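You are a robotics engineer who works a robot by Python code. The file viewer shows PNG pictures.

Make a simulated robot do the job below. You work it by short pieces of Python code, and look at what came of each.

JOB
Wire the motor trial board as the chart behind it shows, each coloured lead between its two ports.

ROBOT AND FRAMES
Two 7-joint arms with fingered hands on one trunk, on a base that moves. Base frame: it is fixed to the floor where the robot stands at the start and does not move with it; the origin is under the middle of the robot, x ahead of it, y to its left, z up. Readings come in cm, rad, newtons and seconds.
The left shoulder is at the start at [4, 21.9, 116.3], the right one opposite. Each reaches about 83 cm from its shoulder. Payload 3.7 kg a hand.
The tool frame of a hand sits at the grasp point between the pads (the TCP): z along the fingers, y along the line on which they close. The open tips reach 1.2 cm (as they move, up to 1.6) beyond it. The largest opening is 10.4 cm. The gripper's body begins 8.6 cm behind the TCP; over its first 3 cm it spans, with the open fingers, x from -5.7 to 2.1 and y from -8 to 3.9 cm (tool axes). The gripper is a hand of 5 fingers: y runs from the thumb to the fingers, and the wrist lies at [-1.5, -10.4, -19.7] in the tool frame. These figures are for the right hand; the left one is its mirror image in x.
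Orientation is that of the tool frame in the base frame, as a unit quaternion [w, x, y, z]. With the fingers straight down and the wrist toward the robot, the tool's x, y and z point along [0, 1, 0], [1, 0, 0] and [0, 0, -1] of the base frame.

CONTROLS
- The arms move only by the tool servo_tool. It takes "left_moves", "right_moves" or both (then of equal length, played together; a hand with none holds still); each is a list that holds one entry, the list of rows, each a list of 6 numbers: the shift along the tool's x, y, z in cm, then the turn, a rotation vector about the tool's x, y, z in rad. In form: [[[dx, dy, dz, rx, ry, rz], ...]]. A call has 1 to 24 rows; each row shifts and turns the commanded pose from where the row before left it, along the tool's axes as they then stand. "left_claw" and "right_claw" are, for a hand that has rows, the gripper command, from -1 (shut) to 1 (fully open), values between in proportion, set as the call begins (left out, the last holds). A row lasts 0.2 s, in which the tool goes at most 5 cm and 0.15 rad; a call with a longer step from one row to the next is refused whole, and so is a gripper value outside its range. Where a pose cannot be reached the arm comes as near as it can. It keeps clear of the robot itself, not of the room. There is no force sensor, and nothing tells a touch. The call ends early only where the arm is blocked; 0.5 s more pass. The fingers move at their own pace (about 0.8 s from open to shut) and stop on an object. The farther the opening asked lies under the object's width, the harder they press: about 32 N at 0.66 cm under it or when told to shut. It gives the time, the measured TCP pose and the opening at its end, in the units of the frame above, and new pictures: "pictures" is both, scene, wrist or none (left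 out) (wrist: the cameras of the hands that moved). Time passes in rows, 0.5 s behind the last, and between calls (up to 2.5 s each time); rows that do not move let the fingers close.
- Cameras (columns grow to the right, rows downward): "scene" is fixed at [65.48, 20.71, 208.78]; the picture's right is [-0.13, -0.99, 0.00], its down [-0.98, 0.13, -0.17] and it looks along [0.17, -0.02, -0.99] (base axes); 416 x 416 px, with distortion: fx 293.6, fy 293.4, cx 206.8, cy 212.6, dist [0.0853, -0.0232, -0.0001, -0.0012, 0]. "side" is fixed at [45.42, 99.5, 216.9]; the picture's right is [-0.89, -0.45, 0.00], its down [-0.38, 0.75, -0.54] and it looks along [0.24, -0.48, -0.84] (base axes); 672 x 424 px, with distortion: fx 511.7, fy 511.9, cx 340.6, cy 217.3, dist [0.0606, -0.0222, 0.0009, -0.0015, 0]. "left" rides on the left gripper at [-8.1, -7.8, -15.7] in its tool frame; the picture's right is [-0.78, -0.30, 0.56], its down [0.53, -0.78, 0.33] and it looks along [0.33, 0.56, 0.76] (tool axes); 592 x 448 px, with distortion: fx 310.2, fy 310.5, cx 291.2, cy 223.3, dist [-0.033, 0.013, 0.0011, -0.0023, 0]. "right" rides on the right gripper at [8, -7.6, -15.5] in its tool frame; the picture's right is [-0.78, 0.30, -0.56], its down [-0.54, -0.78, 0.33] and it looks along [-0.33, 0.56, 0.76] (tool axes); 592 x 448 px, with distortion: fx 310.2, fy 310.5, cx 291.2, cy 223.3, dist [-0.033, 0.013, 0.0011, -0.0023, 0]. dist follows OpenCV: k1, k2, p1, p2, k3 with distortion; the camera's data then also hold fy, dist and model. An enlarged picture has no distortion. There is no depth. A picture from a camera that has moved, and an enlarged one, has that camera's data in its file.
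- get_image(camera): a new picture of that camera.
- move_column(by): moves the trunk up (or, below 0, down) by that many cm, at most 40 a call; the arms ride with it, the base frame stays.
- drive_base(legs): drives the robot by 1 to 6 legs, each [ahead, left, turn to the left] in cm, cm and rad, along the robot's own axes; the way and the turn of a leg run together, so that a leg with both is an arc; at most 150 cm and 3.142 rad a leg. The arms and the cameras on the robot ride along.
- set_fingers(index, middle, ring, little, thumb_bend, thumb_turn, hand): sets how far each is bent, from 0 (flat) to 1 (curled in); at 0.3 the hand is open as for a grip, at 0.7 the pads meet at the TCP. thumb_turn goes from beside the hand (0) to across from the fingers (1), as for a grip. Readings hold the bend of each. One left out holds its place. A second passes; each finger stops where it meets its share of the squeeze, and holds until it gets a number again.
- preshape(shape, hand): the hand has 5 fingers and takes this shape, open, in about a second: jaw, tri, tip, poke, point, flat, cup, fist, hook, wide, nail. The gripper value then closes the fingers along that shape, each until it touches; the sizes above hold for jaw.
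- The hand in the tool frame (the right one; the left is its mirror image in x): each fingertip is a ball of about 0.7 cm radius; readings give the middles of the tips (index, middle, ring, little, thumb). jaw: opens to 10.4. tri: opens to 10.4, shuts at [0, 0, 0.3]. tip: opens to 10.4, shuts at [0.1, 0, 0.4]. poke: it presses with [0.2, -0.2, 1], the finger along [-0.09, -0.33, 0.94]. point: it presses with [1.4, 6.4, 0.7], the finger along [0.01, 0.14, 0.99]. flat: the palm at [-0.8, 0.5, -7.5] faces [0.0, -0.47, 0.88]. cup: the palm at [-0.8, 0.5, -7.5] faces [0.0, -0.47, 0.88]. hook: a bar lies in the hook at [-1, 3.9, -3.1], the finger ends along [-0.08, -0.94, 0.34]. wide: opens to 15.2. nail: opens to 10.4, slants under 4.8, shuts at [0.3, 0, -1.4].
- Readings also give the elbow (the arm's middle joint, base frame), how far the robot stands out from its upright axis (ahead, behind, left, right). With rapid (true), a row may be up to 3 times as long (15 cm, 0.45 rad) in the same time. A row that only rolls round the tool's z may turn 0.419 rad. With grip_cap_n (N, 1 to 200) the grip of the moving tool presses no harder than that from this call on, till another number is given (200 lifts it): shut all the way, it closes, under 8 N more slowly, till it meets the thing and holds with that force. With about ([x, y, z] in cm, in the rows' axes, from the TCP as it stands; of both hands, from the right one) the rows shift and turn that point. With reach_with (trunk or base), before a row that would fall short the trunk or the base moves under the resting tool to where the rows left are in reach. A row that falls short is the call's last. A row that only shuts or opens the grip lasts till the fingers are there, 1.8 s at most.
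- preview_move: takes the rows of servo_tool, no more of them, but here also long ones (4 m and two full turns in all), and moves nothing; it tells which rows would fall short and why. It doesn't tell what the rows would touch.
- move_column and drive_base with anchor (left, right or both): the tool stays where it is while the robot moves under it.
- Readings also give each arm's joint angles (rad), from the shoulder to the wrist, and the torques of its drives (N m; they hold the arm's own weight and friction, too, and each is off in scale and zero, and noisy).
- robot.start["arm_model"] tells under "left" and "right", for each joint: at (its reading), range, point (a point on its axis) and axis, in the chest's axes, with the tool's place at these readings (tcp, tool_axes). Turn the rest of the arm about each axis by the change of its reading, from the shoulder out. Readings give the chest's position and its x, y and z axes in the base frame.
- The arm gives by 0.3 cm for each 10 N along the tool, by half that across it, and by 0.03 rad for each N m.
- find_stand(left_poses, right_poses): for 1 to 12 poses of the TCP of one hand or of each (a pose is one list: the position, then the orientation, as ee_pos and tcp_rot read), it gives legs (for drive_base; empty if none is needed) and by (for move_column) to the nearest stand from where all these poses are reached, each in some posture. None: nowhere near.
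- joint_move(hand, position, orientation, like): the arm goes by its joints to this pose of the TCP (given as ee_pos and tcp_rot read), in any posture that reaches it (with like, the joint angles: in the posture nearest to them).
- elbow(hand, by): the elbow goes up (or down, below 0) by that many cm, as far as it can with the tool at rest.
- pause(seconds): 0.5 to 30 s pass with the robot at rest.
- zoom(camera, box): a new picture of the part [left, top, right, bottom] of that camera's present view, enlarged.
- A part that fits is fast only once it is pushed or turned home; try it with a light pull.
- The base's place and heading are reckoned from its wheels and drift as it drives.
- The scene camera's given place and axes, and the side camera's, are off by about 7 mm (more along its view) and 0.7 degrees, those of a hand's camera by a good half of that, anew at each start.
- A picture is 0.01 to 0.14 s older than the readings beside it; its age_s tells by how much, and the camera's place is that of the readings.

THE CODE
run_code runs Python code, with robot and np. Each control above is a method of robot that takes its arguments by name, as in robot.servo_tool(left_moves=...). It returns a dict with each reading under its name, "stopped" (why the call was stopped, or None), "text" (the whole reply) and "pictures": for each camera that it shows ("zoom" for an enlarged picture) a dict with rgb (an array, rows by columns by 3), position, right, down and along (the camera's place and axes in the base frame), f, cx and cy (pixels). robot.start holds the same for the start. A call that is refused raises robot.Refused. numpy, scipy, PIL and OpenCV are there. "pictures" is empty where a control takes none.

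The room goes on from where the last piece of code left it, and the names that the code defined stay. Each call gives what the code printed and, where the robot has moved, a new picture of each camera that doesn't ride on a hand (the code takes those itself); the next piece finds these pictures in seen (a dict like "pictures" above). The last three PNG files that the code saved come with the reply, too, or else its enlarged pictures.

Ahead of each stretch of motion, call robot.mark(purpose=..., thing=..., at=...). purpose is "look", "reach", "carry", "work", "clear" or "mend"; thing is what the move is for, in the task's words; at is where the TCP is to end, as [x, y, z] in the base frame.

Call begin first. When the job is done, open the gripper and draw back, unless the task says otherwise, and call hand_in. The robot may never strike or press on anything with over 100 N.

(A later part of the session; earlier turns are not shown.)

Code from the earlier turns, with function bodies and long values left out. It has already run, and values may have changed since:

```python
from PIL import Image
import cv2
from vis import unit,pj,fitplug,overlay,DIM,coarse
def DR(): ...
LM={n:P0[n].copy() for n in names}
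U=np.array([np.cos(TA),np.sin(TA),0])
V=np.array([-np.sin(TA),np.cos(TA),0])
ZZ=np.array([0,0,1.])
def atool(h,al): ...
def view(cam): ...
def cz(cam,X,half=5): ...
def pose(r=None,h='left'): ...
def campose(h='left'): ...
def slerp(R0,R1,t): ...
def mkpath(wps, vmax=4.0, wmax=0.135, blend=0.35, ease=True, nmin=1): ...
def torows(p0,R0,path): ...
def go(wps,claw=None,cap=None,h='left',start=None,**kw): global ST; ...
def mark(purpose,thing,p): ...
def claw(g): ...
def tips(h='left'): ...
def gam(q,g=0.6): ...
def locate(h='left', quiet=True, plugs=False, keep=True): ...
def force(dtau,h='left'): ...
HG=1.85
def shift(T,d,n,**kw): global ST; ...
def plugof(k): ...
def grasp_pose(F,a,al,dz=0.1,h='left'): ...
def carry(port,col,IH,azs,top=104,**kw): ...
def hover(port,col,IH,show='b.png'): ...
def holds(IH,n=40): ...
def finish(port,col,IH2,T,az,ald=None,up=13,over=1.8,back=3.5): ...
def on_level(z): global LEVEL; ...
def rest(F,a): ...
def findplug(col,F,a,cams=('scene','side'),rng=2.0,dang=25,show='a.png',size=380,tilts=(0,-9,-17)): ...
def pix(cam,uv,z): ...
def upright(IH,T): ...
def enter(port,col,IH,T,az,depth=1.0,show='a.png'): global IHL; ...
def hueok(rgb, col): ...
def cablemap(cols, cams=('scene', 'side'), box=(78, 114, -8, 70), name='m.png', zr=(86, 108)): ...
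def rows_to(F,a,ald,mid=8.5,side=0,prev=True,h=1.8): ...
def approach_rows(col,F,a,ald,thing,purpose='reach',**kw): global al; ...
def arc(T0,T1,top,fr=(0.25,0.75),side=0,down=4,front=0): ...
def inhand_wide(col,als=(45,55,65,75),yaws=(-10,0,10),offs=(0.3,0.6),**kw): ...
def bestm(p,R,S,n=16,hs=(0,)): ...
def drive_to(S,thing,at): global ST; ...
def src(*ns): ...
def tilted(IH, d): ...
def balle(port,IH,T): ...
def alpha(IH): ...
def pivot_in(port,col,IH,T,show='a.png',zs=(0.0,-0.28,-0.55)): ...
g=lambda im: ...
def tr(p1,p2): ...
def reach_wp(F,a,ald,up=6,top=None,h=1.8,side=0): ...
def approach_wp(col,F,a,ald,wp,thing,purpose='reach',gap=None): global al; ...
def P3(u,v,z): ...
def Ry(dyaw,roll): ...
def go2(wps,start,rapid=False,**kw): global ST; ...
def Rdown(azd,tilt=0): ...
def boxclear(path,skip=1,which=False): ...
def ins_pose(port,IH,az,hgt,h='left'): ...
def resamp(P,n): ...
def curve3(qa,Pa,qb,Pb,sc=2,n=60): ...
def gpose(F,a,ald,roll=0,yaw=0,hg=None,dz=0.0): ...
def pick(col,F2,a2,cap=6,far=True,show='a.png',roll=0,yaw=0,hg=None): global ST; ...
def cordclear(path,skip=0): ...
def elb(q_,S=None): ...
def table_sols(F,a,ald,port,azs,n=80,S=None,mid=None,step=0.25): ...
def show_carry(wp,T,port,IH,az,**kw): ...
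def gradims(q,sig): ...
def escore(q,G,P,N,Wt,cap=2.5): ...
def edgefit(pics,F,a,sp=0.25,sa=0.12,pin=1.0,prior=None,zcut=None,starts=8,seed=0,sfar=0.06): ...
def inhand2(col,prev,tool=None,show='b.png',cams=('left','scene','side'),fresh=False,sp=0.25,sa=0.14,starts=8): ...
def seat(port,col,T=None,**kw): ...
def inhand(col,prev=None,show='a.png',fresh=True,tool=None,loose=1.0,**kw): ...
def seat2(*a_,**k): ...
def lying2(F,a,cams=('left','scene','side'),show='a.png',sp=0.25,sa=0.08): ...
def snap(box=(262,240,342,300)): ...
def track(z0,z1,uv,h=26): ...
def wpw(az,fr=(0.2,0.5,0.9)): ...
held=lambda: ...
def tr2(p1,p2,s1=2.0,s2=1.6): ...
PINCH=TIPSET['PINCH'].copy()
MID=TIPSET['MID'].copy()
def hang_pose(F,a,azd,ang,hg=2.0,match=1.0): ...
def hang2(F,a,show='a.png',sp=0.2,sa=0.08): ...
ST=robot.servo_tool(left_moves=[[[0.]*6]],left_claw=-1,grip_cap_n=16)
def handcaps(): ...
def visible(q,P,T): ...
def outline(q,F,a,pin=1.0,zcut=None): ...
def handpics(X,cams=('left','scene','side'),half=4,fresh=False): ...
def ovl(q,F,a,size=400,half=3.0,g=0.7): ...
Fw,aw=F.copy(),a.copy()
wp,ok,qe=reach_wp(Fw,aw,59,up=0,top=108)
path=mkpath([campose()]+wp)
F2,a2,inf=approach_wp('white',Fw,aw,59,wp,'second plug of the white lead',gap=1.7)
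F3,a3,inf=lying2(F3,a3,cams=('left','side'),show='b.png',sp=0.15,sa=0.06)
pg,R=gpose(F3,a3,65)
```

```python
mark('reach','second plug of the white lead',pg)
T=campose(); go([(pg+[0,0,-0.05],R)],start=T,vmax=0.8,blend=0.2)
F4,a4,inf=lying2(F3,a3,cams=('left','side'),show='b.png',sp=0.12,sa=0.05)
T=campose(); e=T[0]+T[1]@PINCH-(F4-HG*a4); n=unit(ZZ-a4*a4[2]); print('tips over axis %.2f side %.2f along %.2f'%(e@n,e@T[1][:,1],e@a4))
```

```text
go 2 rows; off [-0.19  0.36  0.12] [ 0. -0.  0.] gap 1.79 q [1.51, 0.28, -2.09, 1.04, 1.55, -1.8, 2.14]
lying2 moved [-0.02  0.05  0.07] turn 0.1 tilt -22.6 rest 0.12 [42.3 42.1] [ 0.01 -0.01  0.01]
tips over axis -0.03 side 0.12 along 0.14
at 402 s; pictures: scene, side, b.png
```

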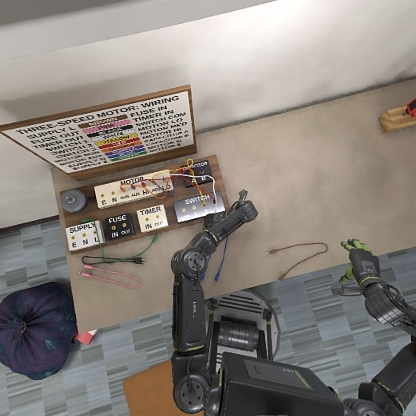

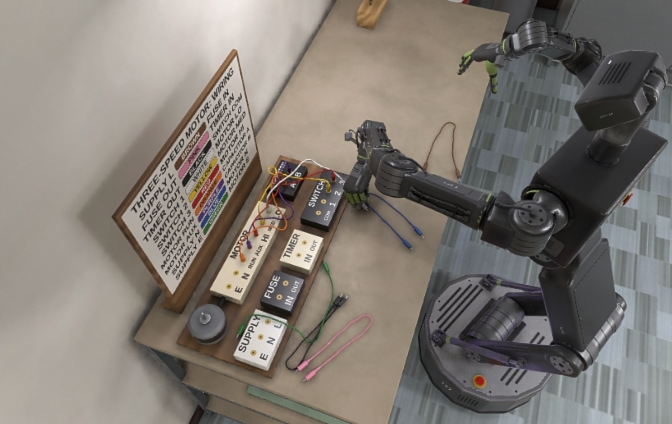

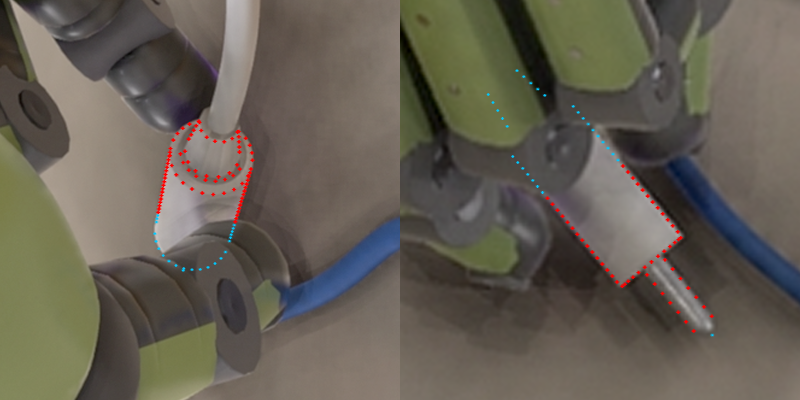

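```python
ST=robot.servo_tool(left_moves=[[[0.]*6]],left_claw=-1,grip_cap_n=16)
print(ST['left_finger_gap'],tips(),ST['clock'])
view('left'); T=campose()
IH=inhand2('white',(T[1].T@(F4-T[0]),T[1].T@a4),cams=('left','side'),show='a.png',sp=0.2,sa=0.1)
TG=campose()
for az in (-45,-30,-20):
    T1=ins_pose('W1',IH,az,1.5)
    p0,R0=TG
    wp=[(p0+[0,0,3]+0.3*U,R0),(p0+[0,0,10]+3.5*U+0.5*V,slerp(R0,T1[1],0.3)),(T1[0]+[0,0,6.5]-3.5*U-1*V,slerp(R0,T1[1],0.75)),(T1[0]+[0,0,3],T1[1]),T1]
    show_carry(wp,TG,'W1',IH,az,vmax=3.5,wmax=0.14)
    print('  at home',boxclear([ins_pose('W1',IH,az,-1.42)],1,True),cordclear([ins_pose('W1',IH,az,-1.42)]))
```

```text
0.8 (array([-0.63,  0.81,  0.38]), array([ 0.62, -0.64,  0.12])) 403.7
inhand2 al 37.4 yaw 3.8 h 1.75 off -0.03 y -0.00 tip [1.89 0.29 2.78] [-0.18 -0.13  0.1 ] [11.6 35.9] [-50.2, -49.1, -48.9, -48.8]
-45 11 e 0.00 [ 1.48  1.03 -1.85  1.86  0.53 -1.2   2.64] mg 0.18 ac 10.2 (3.61, 7, (11, 11)) {'yellow': 3.7, 'red': 5.3, 'purple': 7.6, 'orange': 11.0} every row is in reach
  at home (1.64, 0, (2, 0)) {'yellow': 3.6, 'red': 6.7, 'purple': 6.6, 'orange': 9.8}
-30 11 e 0.00 [ 1.5   0.9  -1.87  1.81  0.61 -1.44  2.86] mg 0.14 ac 10.2 (3.01, 7, (11, 11)) {'yellow': 3.6, 'red': 5.3, 'purple': 8.0, 'orange': 11.3} every row is in reach
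  at home (1.64, 0, (2, 0)) {'yellow': 2.8, 'red': 6.2, 'purple': 7.1, 'orange': 10.4}
-20 11 e 0.00 [ 1.45  0.82 -1.79  1.75  0.65 -1.6   2.95] mg 0.05 ac 10.2 (2.62, 7, (11, 11)) {'yellow': 3.1, 'red': 5.3, 'purple': 8.4, 'orange': 11.7} every row is in reach
  at home (1.4, 0, (11, 11)) {'yellow': 2.3, 'red': 5.7, 'purple': 7.5, 'orange': 10.8}
at 404 s; pictures: scene, side, a.png
```

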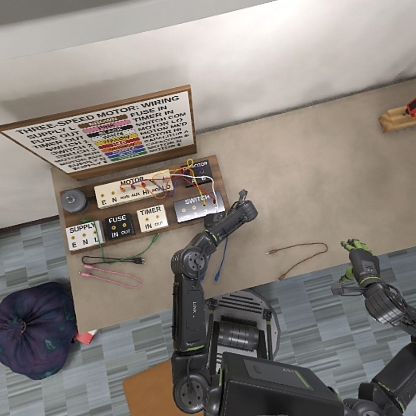

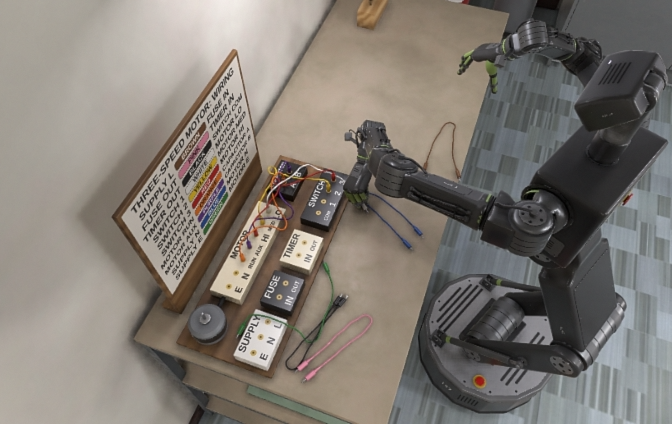

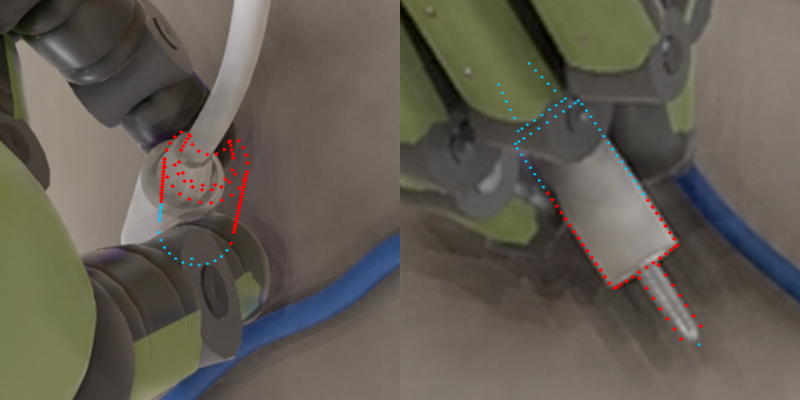

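```python
T=campose(); X=T[0]+T[1]@MID
ims=[]
for c in ('left','side'):
    q=cz(c,X,5); im=overlay(gam(q,0.7),F4,a4,size=600,half=4,pts=[T[0]+T[1]@t for t in tips()]); ims.append(im)
Image.fromarray(np.hstack(ims)).save('a.png')
print(ST['left_bend'],ST['left_finger_gap'],ST['left_fingertips'] if 'left_fingertips' in ST else [k for k in ST.keys()])
best=[]
for seed in range(3):
    pics=handpics(F4-1.4*a4,('left','side')); F1,a1,inf=edgefit(pics,F4+[0,0,0.3*seed],a4,sp=0.5,sa=0.25,starts=14,seed=seed,sfar=0.1)
    print(inf['sc'],inf['T'].round(2),(F1-1.8*a1-F4+1.8*a4).round(2),np.degrees(np.arcsin(a1[2])).round(1),'tool',(T[1].T@(F1-1.8*a1-T[0])).round(2),(T[1].T@a1).round(2)); best.append((inf['sc'].sum(),F1,a1,inf))
s,F5,a5,inf=max(best,key=lambda b:b[0]); Image.fromarray(np.hstack([ovl(q,F5+inf['T']*q['far'],a5) for q in pics])).save('b.png')
```

```text
[0.7, 0.97, 0.99, 1.0, 0.67, 1.0] 0.8 [[-0.63, 0.81, 0.38], [0.88, -0.36, -5.34], [2.47, -0.67, -6.05], [3.56, -0.75, -6.78], [0.62, -0.64, 0.12]]
[16.6 33.5] [-0.1  -0.05  0.  ] [-0.05  0.27  0.28] -17.6 tool [0.19 0.13 0.06] [0.73 0.11 0.67]
[23.4 36.8] [ 0.    0.03 -0.02] [-0.16  0.15  0.34] -26.1 tool [ 0.27 -0.02  0.04] [0.62 0.07 0.78]
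[28.7 39. ] [-0.02  0.01 -0.01] [-0.17  0.2   0.4 ] -22.6 tool [ 0.32  0.03 -0.01] [0.67 0.11 0.74]
at 404 s; pictures: a.png, b.png
```

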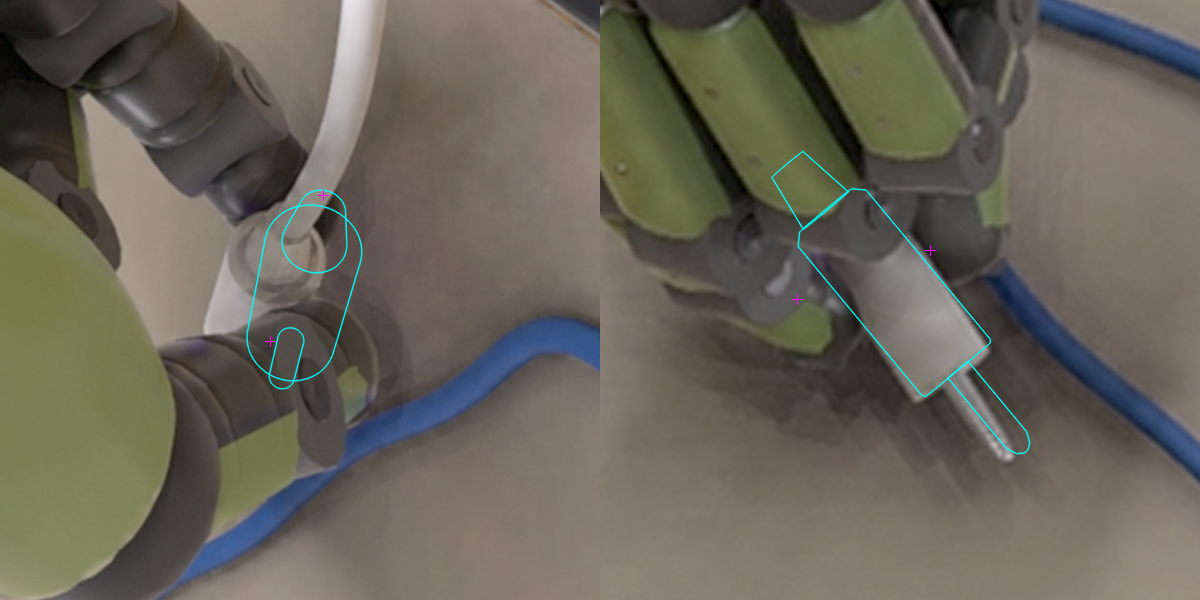

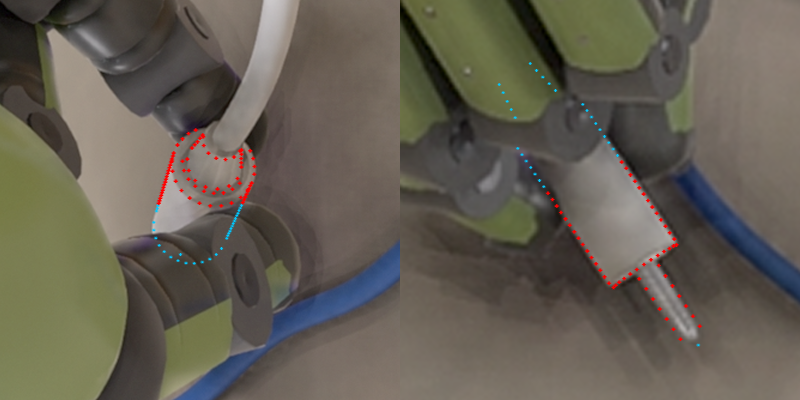

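```python
view('left'); print(ST['clock'],ST['left_bend'],ST['left_finger_gap'],tips())
T=campose(); X=T[0]+T[1]@MID
ims=[]
for c in ('left','side'):
    q=cz(c,X,5); im=overlay(gam(q,0.7),F5,a5,size=600,half=4,pts=[T[0]+T[1]@t for t in tips()]); ims.append(im)
Image.fromarray(np.hstack(ims)).save('a.png')
```

```text
403.7 [0.7, 0.97, 0.99, 1.0, 0.67, 1.0] 0.8 (array([-0.63,  0.81,  0.38]), array([ 0.62, -0.64,  0.12]))
at 404 s; pictures: a.png
```

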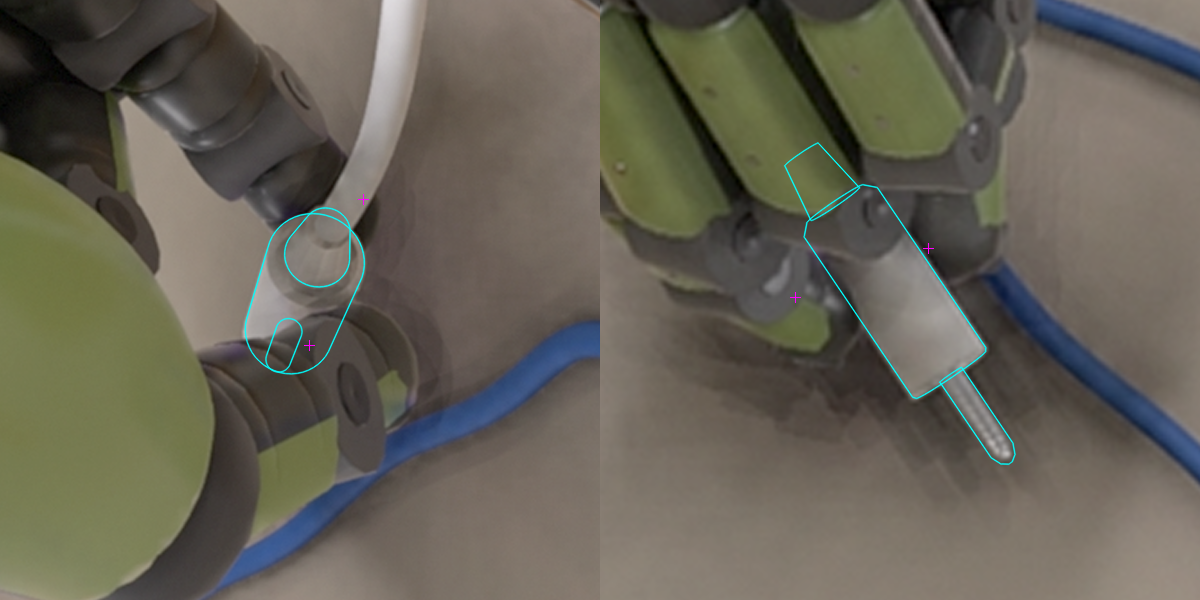

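```python
mark('mend','second plug of the white lead',pose()[0])
ST=robot.servo_tool(left_moves=[[[0.]*6]],left_claw=claw(1.8),grip_cap_n=7)
print(ST['left_finger_gap'],ST['left_bend'],tips(),ST['clock'])
F6,a6,inf=lying2(F4,a4,cams=('left','side'),show='b.png',sp=0.35,sa=0.15)
T=campose(); e=T[0]+T[1]@PINCH-(F6-HG*a6); n=unit(ZZ-a6*a6[2]); print('tips over axis %.2f side %.2f along %.2f'%(e@n,e@T[1][:,1],e@a6),(T[1].T@a6).round(2))
X=T[0]+T[1]@MID; ims=[]
for c in ('left','side'):
    q=cz(c,X,5); im=overlay(gam(q,0.5),F6,a6,size=600,half=4,pts=[T[0]+T[1]@t for t in tips()]); ims.append(im)
Image.fromarray(np.hstack(ims)).save('a.png')
```

```text
1.98 [0.63, 0.95, 0.97, 0.98, 0.62, 1.0] (array([-0.14,  1.46,  0.46]), array([ 0.12, -1.74,  0.24])) 405.3
lying2 moved [-0.15  0.02  0.17] turn -2.7 tilt -26.1 rest 0.21 [38.9 41.5] [-0.   -0.01  0.  ]
tips over axis -0.27 side 0.17 along 0.08 [0.61 0.05 0.79]
at 405 s; pictures: scene, side, b.png, a.png
```

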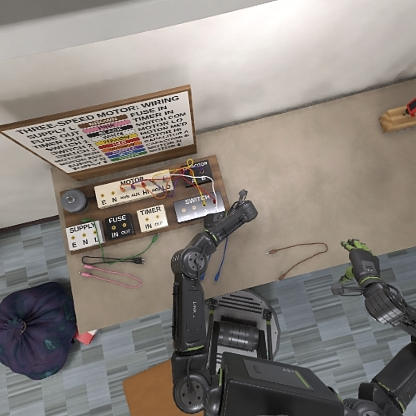

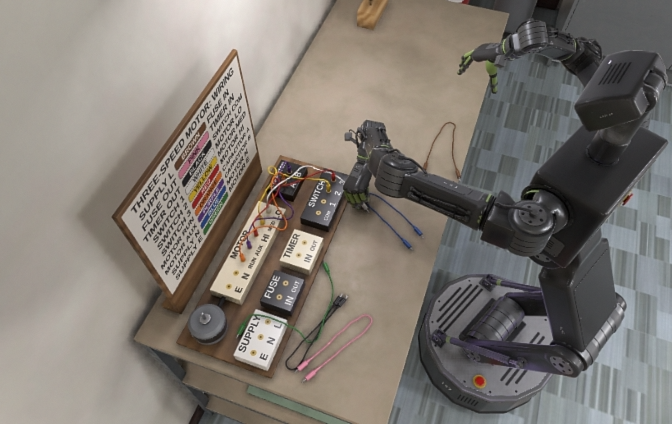

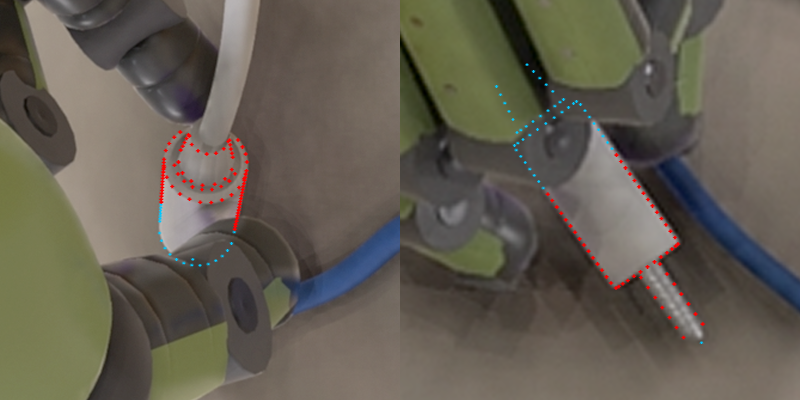

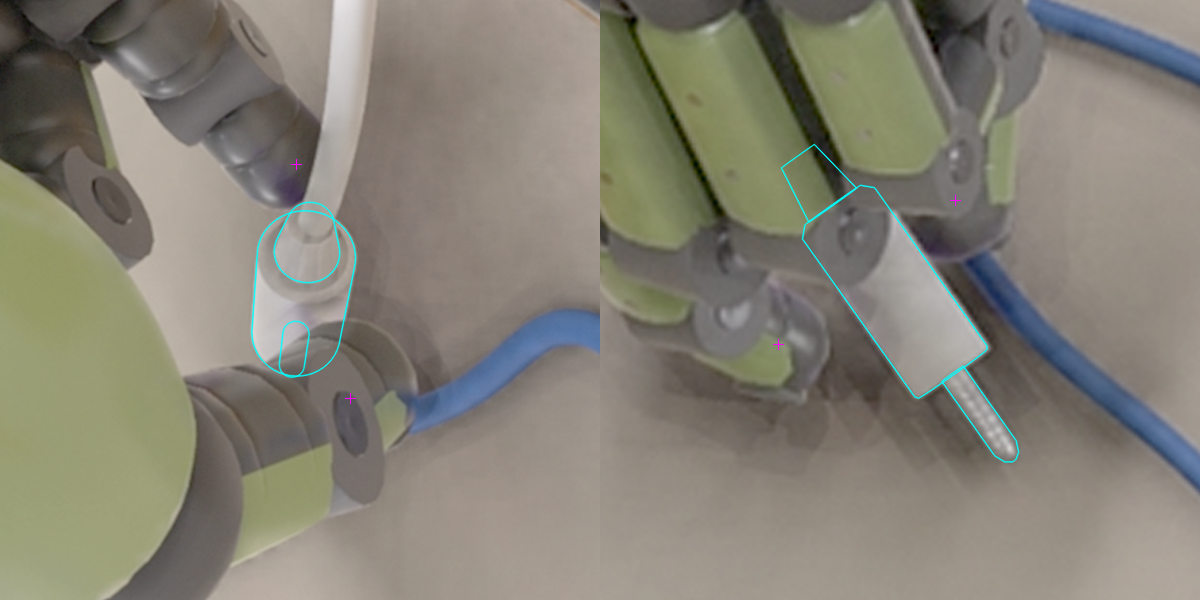

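```python
def hangfit(F,a,cams=('left','side'),sp=0.2,sa=0.08,show='b.png',starts=6):
    view('left'); pics=handpics(F-1.4*a,cams); F1,a1,inf=edgefit(pics,F,a,sp=sp,sa=sa,starts=starts,sfar=0.1); T=campose()
    e=T[0]+T[1]@PINCH-(F1-HG*a1); at_=T[1].T@a1; n=T[1]@unit([at_[2],0,-at_[0]])
    print('hangfit',inf['sc'],inf['T'].round(2),'rest %.2f tips inside of axis %.2f side %.2f along %.2f'%(rest(F1,a1),e@n,e@T[1][:,1],e@a1),at_.round(2))
    if show: Image.fromarray(np.hstack([ovl(q,F1+inf['T']*q['far'],a1) for q in pics])).save(show)
    return F1,a1,e,n
F7,a7,e,n=hangfit(F6,a6)
T=campose(); d=-e+0.04*n; d-= (d@a7)*a7*0.5; print(d)
mark('mend','second plug of the white lead',T[0]+d); shift(T,d,1)
F8,a8,e,n=hangfit(F7,a7); print(tips())
```

```text
hangfit [38.  44.7] [0.01 0.   0.  ] rest 0.21 tips inside of axis -0.27 side 0.18 along 0.09 [0.61 0.05 0.79]
[-0.165 -0.134  0.294]
hangfit [42.1 44.4] [-0.01 -0.01 -0.01] rest 0.17 tips inside of axis -0.06 side 0.08 along 0.06 [0.61 0.06 0.79]
(array([-0.18,  1.6 ,  0.41]), array([ 0.02, -1.66,  0.35]))
at 406 s; pictures: scene, side, b.png
```

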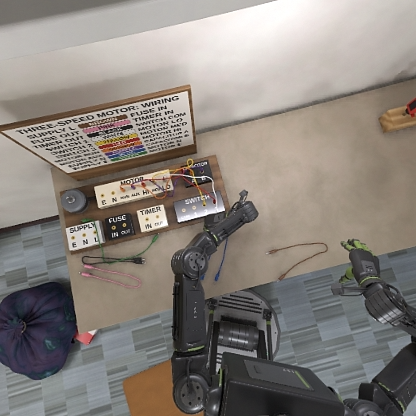

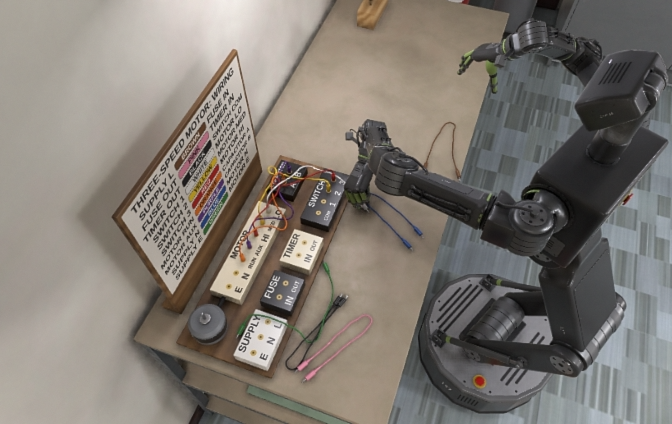

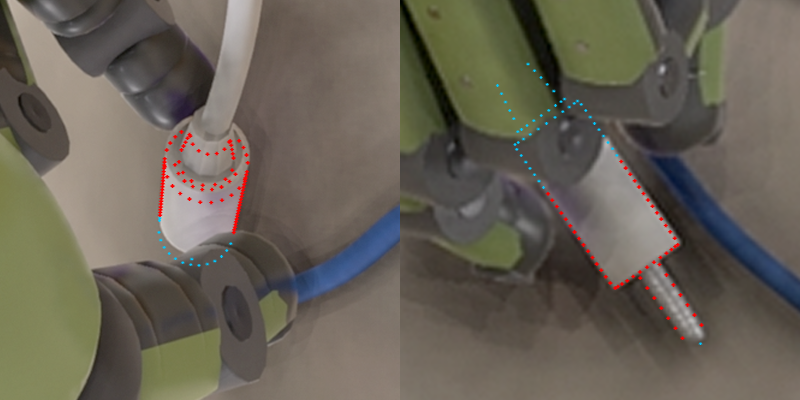

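```python
T=campose(); dl=T[1].T@(0.09*n)
ST=robot.servo_tool(left_moves=[[[float(x) for x in dl]+[0.,0.,0.],[0.]*6,[0.]*6]],left_claw=-1,grip_cap_n=7)
print(ST['left_finger_gap'],ST['left_bend'],tips(),ST['clock'])
view('left'); print(tips()); T=campose()
IH=inhand2('white',(T[1].T@(F8-T[0]),T[1].T@a8),cams=('left','side'),show='a.png',sp=0.2,sa=0.1)
```

```text
0.47 [0.66, 0.99, 1.0, 1.0, 0.68, 1.0] (array([-0.17,  1.02,  0.47]), array([-0.02, -1.26,  0.34])) 407.7
(array([-0.17,  1.02,  0.47]), array([-0.02, -1.26,  0.34]))
inhand2 al 36.3 yaw 2.5 h 1.68 off 0.06 y 0.15 tip [1.78 0.17 2.86] [-0. -0. -0.] [37.2 37.5] [-73.5, -73.4, -73.0, -69.6]
at 408 s; pictures: scene, side, a.png
```

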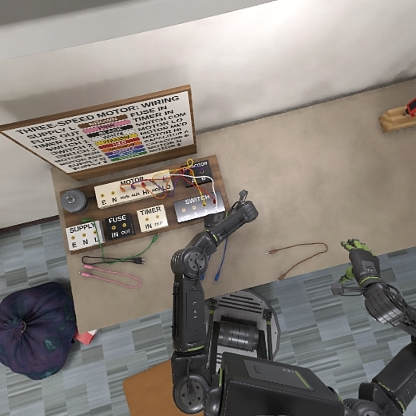

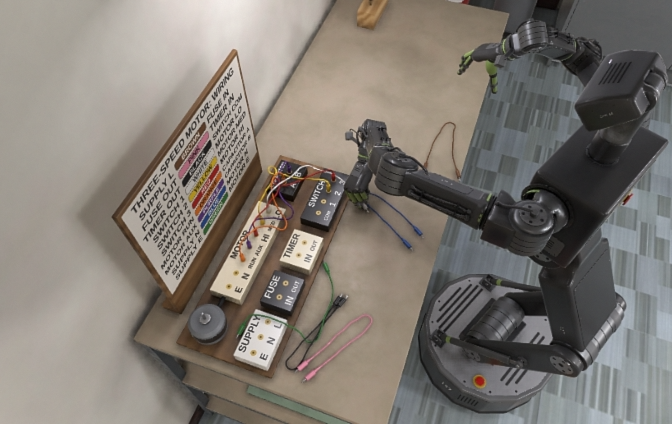

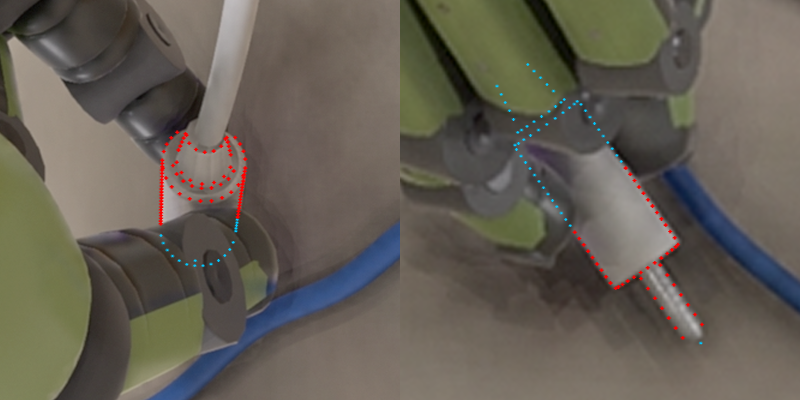

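```python
def go2(wps,start,rapid=False,cap=None,cl=None,**kw):
    global ST
    path=mkpath([start]+list(wps),**kw); rows=torows(*start,path); assert len(rows)<=24,len(rows)
    ex={}
    if rapid: ex['rapid']=True
    if cap: ex.update(grip_cap_n=cap,left_claw=-1)
    if cl is not None: ex['left_claw']=cl
    ST=robot.servo_tool(left_moves=[rows],**ex)
    if ST['stopped']: print('STOPPED',ST['stopped'])
    print('go2',len(rows),'rows; off',(pose()[0]-path[-1][0]).round(2),'gap',ST['left_finger_gap'],'clock',ST['clock'],'q',np.round(ST['left_joint angles'],2),tips())
az=-40; TG=campose(); T1=ins_pose('W1',IH,az,1.5); p0,R0=TG
wp=[(p0+[0,0,3]+0.3*U,R0),(p0+[0,0,11]+3.5*U+0.0*V,slerp(R0,T1[1],0.3)),(T1[0]+[0,0,7]-3.5*U-1*V,slerp(R0,T1[1],0.75)),(T1[0]+[0,0,3],T1[1]),T1]
assert show_carry(wp,TG,'W1',IH,az,vmax=3.0,wmax=0.12)
mark('carry','white lead to SWITCH 1',T1[0]); go2(wp,TG,cap=13,vmax=3.0,wmax=0.12)
print(held())
if held(): T,IH2=hover('W1','white',IH)
```

```text
-40 13 e 0.00 [ 1.48  0.98 -1.85  1.84  0.55 -1.31  2.69] mg 0.18 ac 10.2 (3.42, 9, (11, 11)) {'yellow': 3.8, 'red': 5.6, 'purple': 7.8, 'orange': 11.1} every row is in reach
go2 13 rows; off [-0.09  0.13  0.29] gap 0.46 clock 411.6 q [ 1.6   0.97 -1.98  1.87  0.58 -1.3   2.76] (array([-0.39,  1.01,  0.43]), array([-0.1 , -1.03,  0.25]))
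True
inhand2 al 34.8 yaw 6.2 h 1.71 off -0.07 y 0.05 tip [1.47 0.38 2.93] [ 0.01 -0.    0.  ] [41.3 41.6  0. ] [-86.4, -86.2, -85.9, -84.0]
aim W1 tip-port u 0.23 v -0.04 z 1.82  lean u 3.7 v 1.9
at 413 s; pictures: scene, side, b.png
```

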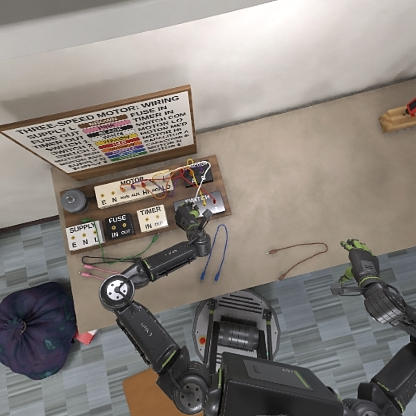

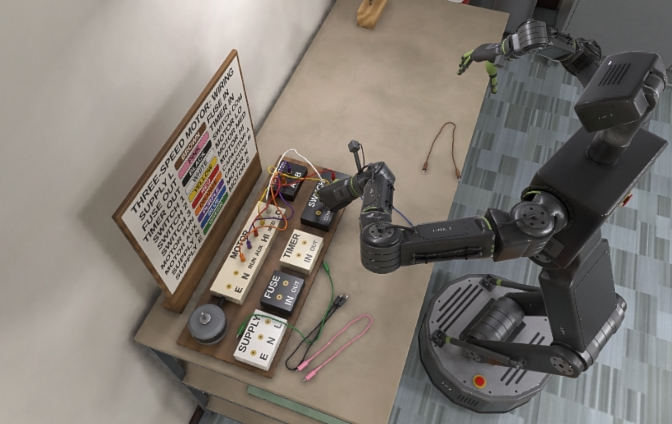

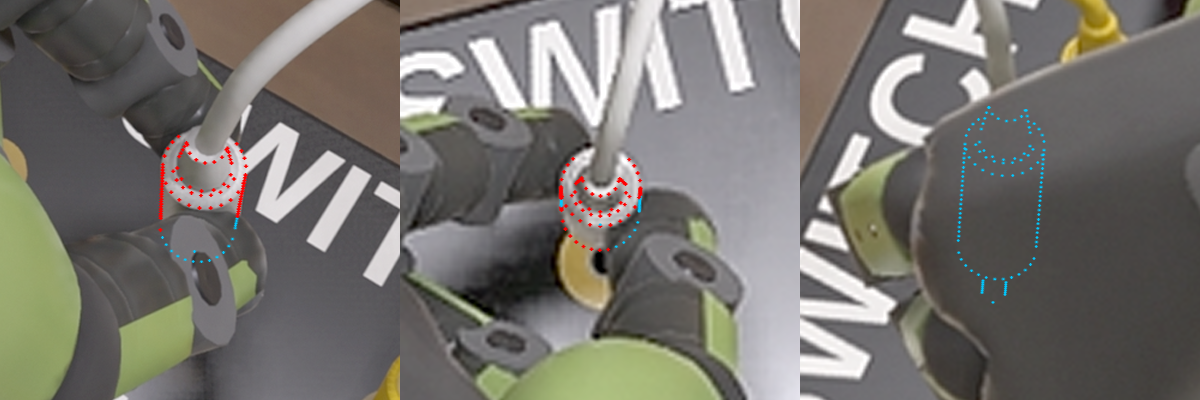

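```python
T,SW=enter('W1','white',IH2,T,az,depth=1.05)
print(SW[0][2]-LM['W1'][2],tips())
```

```text
go 3 rows; off [ 0.04  0.11 -0.09] [ 0.  -0.3 -0.3] gap 0.5 q [1.58, 0.98, -1.97, 1.84, 0.63, -1.23, 2.73]
inhand2 al 33.4 yaw 1.7 h 1.67 off -0.06 y 0.13 tip [1.22 0.14 2.98] [ 0.06  0.01 -0.  ] [42.3 47.2  0. ] [-88.7, -87.5, -86.9, -74.1]
aim W1 tip-port u 0.11 v -0.30 z 0.47  lean u -1.5 v -4.4
go 1 rows; off [ 0.06  0.09 -0.02] [-0.2  0.4 -0.1] gap 0.5 q [1.58, 0.95, -1.98, 1.84, 0.61, -1.3, 2.72]
inhand2 al 32.9 yaw 4.5 h 1.60 off -0.04 y 0.12 tip [1.11 0.29 2.93] [-0.   -0.02 -0.  ] [43.4 47.8  0. ] [-94.2, -93.5, -93.4, -93.2]
aim W1 tip-port u 0.16 v 0.08 z 0.28  lean u 1.6 v 1.6
go 1 rows; off [-0.03  0.17  0.07] [ 0.2 -0.2  0.1] gap 0.5 q [1.58, 0.96, -1.97, 1.83, 0.64, -1.27, 2.7]
inhand2 al 33.3 yaw 3.8 h 1.53 off -0.01 y 0.11 tip [1.12 0.23 2.85] [ 0.01 -0.    0.  ] [45.6 47.2  0. ] [-95.8, -95.8, -95.1, -91.3]
aim W1 tip-port u -0.05 v 0.04 z 0.21  lean u -0.5 v -0.0
go 3 rows; off [0.12 0.27 0.46] [-0.2 -0.4  0.2] gap 0.49 q [1.56, 0.96, -1.97, 1.82, 0.62, -1.26, 2.71]
seat2 W1 white gap 1.65 at u 0.03 v 0.00 lean u -1.6 v -4.8 [28.3 31.8  0. ] [-0.01  0.03  0.  ]
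Traceback (most recent call last):
  File "code214", line 2, in <module>
    T,SW=enter('W1','white',IH2,T,az,depth=1.05)
         ~~~~~^^^^^^^^^^^^^^^^^^^^^^^^^^^^^^^^^^
  File "code84", line 16, in enter
    assert gap<1.3 and SW[2]['n'],'not entered'
           ^^^^^^^^^^^^^^^^^^^^^^
AssertionError: not entered
at 418 s; pictures: scene, side, b.png, a.png
```

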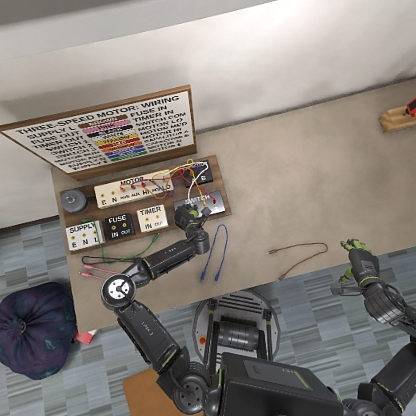

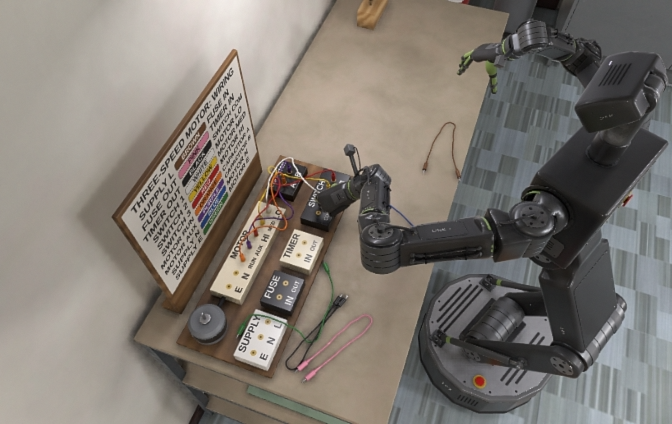

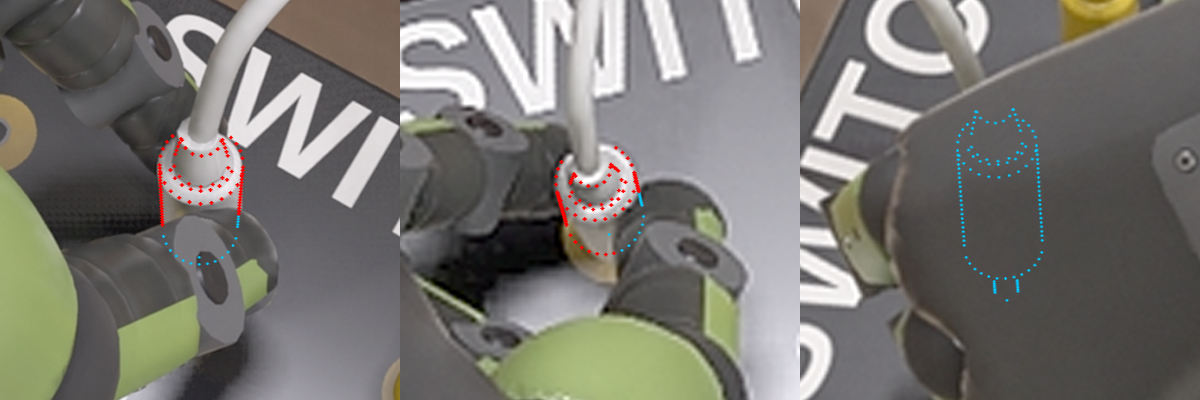

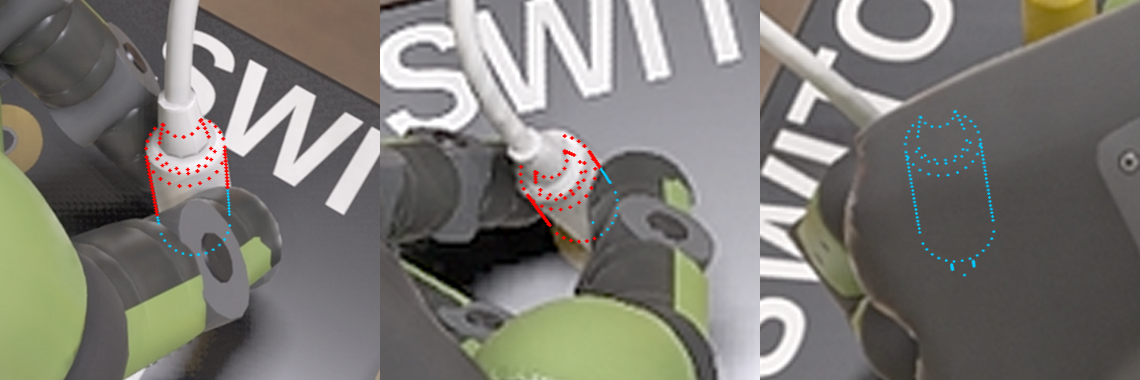

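```python
T=locate(keep=False); Tc=campose(); print(T[0]-Tc[0],tips(),force(np.array(ST['left_joint torques'])-np.array(ST['left_joint torques'])))
X=LM['W1']; pics=handpics(X+[0,0,2],('left','scene'),half=4,fresh=True)
for q in pics:
    if not q['far']:
        Rr=T[1]@Tc[1].T; q['position']=T[0]+Rr@(q['position']-Tc[0])
        for k in('right','down','along'): q[k]=Rr@q[k]
res=[]
for lu,lv in ((0,0),(0,-12),(-8,-15),(8,-15)):
    a0=unit(-ZZ+np.tan(np.radians(lu))*U+np.tan(np.radians(lv))*V); F0=T[0]+T[1]@MID+1.5*a0
    F1,a1,inf=edgefit(pics,F0,a0,sp=0.35,sa=0.2,starts=8,sfar=0.05); tp=F1+1.42*a1-X
    print(inf['sc'],inf['T'].round(2),'tip u %.2f v %.2f z %.2f lean u %.1f v %.1f'%(tp@U,tp@V,tp[2],np.degrees(a1@U),np.degrees(a1@V))); res.append((inf['sc'].sum(),F1,a1,inf))
s,F1,a1,inf=max(res,key=lambda r:r[0])
Image.fromarray(np.hstack([overlay(gam(q,0.8),F1+inf['T']*q['far'],a1,size=640,half=3,pts=[X]) for q in pics])).save('a.png')
Image.fromarray(np.hstack([overlay(gam(q,0.8),F1+[0,0,50],a1,size=640,half=3,pts=[X]) if 0 else cv2.resize(cz(c,X+[0,0,2],3)['rgb'],(640,640) if c=='scene' else (845,640),interpolation=cv2.INTER_CUBIC) for c,q in zip(('left','scene'),pics)])).save('b.png')
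```

```text
[-0.071 -0.048 -0.027] (array([-0.09,  1.01,  0.44]), array([-0.76, -0.98,  0.33])) [0. 0. 0.]
[29.8 36.2] [0.03 0.04 0.01] tip u 0.40 v 0.21 z 0.07 lean u 2.9 v -2.9
[25.6 41.8] [ 0.01 -0.02 -0.01] tip u 0.05 v -0.05 z -0.24 lean u -3.3 v -6.6
[29.1 42.5] [ 0.02 -0.01  0.02] tip u -0.00 v -0.04 z -0.05 lean u -3.6 v -6.4
[10.6 47.7] [ 0.   -0.01 -0.  ] tip u 0.06 v 0.44 z -0.01 lean u 11.2 v -6.5
at 418 s; pictures: a.png, b.png
```

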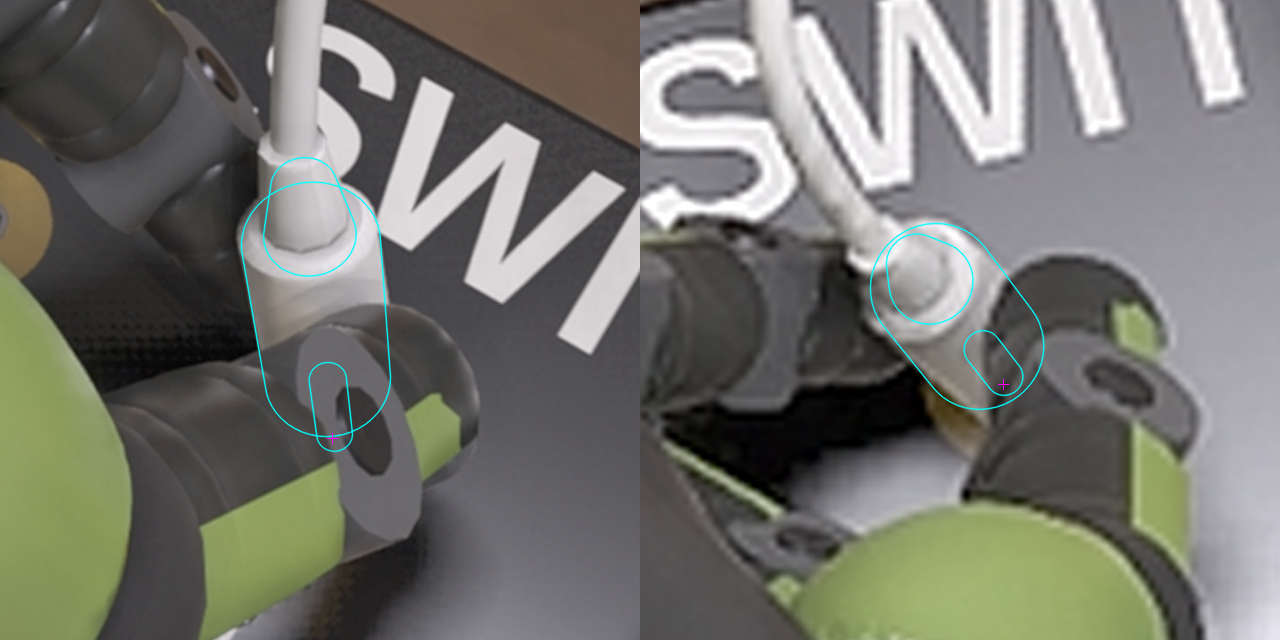

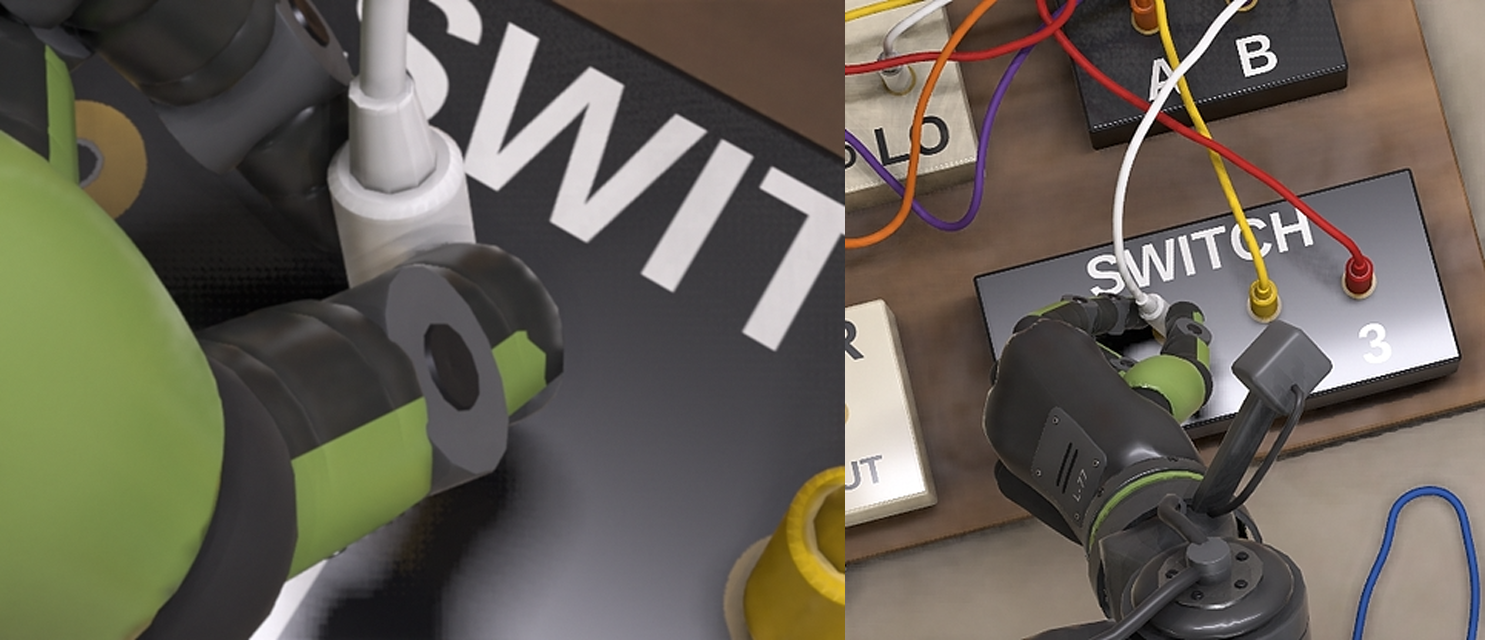

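```python
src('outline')
qs_=dict(cz('side',LM['W1']+[0,0,2],4)); qs_['far']=1; qs_['ign']=None
for az_ in (-60,-40,-25,-15,-5,5,15):
    Tq=ins_pose('W1',IH,az_,0.6); qs_['hand']=Tq; F_=Tq[0]+Tq[1]@IH[0]; P,N,Wt=outline(qs_,F_,-ZZ,1.0,None)
    Th=ins_pose('W1',IH,az_,-1.42)
    print(az_,round(float(Wt.sum()),1),round(float(Wt[P[:,2]<F_[2]].sum()),1),boxclear([Th],1,True),cordclear([Th])['yellow'])
```

```text
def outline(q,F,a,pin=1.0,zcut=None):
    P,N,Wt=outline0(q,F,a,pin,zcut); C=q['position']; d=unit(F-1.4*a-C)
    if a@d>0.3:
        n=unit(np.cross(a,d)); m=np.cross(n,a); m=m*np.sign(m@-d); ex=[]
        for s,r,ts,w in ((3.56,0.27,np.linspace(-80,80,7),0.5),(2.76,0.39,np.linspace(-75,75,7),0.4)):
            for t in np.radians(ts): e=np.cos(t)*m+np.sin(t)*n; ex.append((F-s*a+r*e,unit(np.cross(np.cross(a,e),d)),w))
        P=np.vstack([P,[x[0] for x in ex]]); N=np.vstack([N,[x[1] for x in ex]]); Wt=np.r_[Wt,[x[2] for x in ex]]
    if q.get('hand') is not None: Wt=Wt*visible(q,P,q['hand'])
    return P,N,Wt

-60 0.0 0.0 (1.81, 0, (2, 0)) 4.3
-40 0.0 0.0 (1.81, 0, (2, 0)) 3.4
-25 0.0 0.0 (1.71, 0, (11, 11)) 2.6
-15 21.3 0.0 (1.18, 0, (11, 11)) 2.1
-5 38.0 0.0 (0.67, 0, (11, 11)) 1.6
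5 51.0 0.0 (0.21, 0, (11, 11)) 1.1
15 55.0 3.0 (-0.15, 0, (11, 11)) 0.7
at 418 s; pictures: 2466_zoom.png
```

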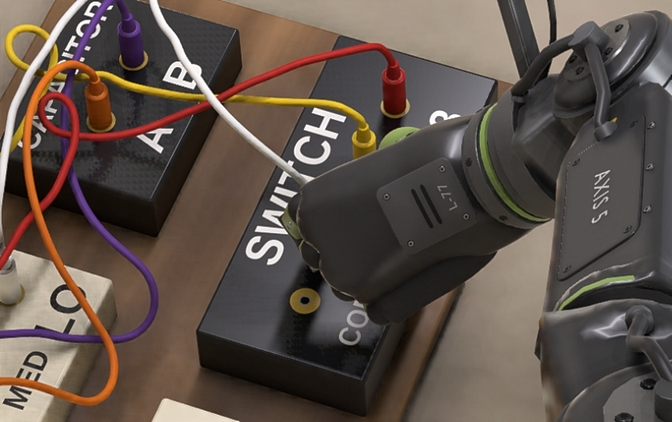

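```python
r=robot.get_image(camera='right'); q=r['pictures']['right']; Image.fromarray(q['rgb']).save('a.png')
print(q['position'],q['along'],q['right'],q['down'],r['right_ee_pos'] if 'right_ee_pos' in r else [k for k in r if k.startswith('right')])
X=LM['W1']-np.array(q['position']); print(np.linalg.norm(X),[round(float(X@np.array(q[k])),1) for k in('right','down','along')])
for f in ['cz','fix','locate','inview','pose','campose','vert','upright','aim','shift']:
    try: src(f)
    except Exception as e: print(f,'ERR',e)
```

```text
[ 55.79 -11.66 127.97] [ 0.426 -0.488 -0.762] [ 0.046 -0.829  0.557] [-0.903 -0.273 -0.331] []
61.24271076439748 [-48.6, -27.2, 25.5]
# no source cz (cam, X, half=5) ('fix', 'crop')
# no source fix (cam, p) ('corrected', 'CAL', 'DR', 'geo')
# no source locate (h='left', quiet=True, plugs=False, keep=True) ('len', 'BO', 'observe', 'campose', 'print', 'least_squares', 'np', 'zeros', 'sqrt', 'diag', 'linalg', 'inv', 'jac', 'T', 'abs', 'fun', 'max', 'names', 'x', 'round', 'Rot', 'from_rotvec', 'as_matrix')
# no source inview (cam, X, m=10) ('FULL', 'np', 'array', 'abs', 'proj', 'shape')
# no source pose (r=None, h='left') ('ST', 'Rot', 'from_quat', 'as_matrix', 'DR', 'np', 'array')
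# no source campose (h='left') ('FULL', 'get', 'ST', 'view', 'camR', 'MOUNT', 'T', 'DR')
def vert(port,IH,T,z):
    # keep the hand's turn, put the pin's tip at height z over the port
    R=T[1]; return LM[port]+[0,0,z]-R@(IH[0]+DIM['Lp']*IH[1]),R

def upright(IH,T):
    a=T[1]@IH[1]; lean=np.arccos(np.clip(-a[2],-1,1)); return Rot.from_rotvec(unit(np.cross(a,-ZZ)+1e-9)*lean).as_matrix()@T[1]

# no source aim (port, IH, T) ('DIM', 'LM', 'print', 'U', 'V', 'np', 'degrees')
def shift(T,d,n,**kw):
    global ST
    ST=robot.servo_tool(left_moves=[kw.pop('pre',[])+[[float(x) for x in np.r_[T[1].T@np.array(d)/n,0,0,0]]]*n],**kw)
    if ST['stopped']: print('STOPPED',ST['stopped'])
at 418 s; pictures: a.png
```

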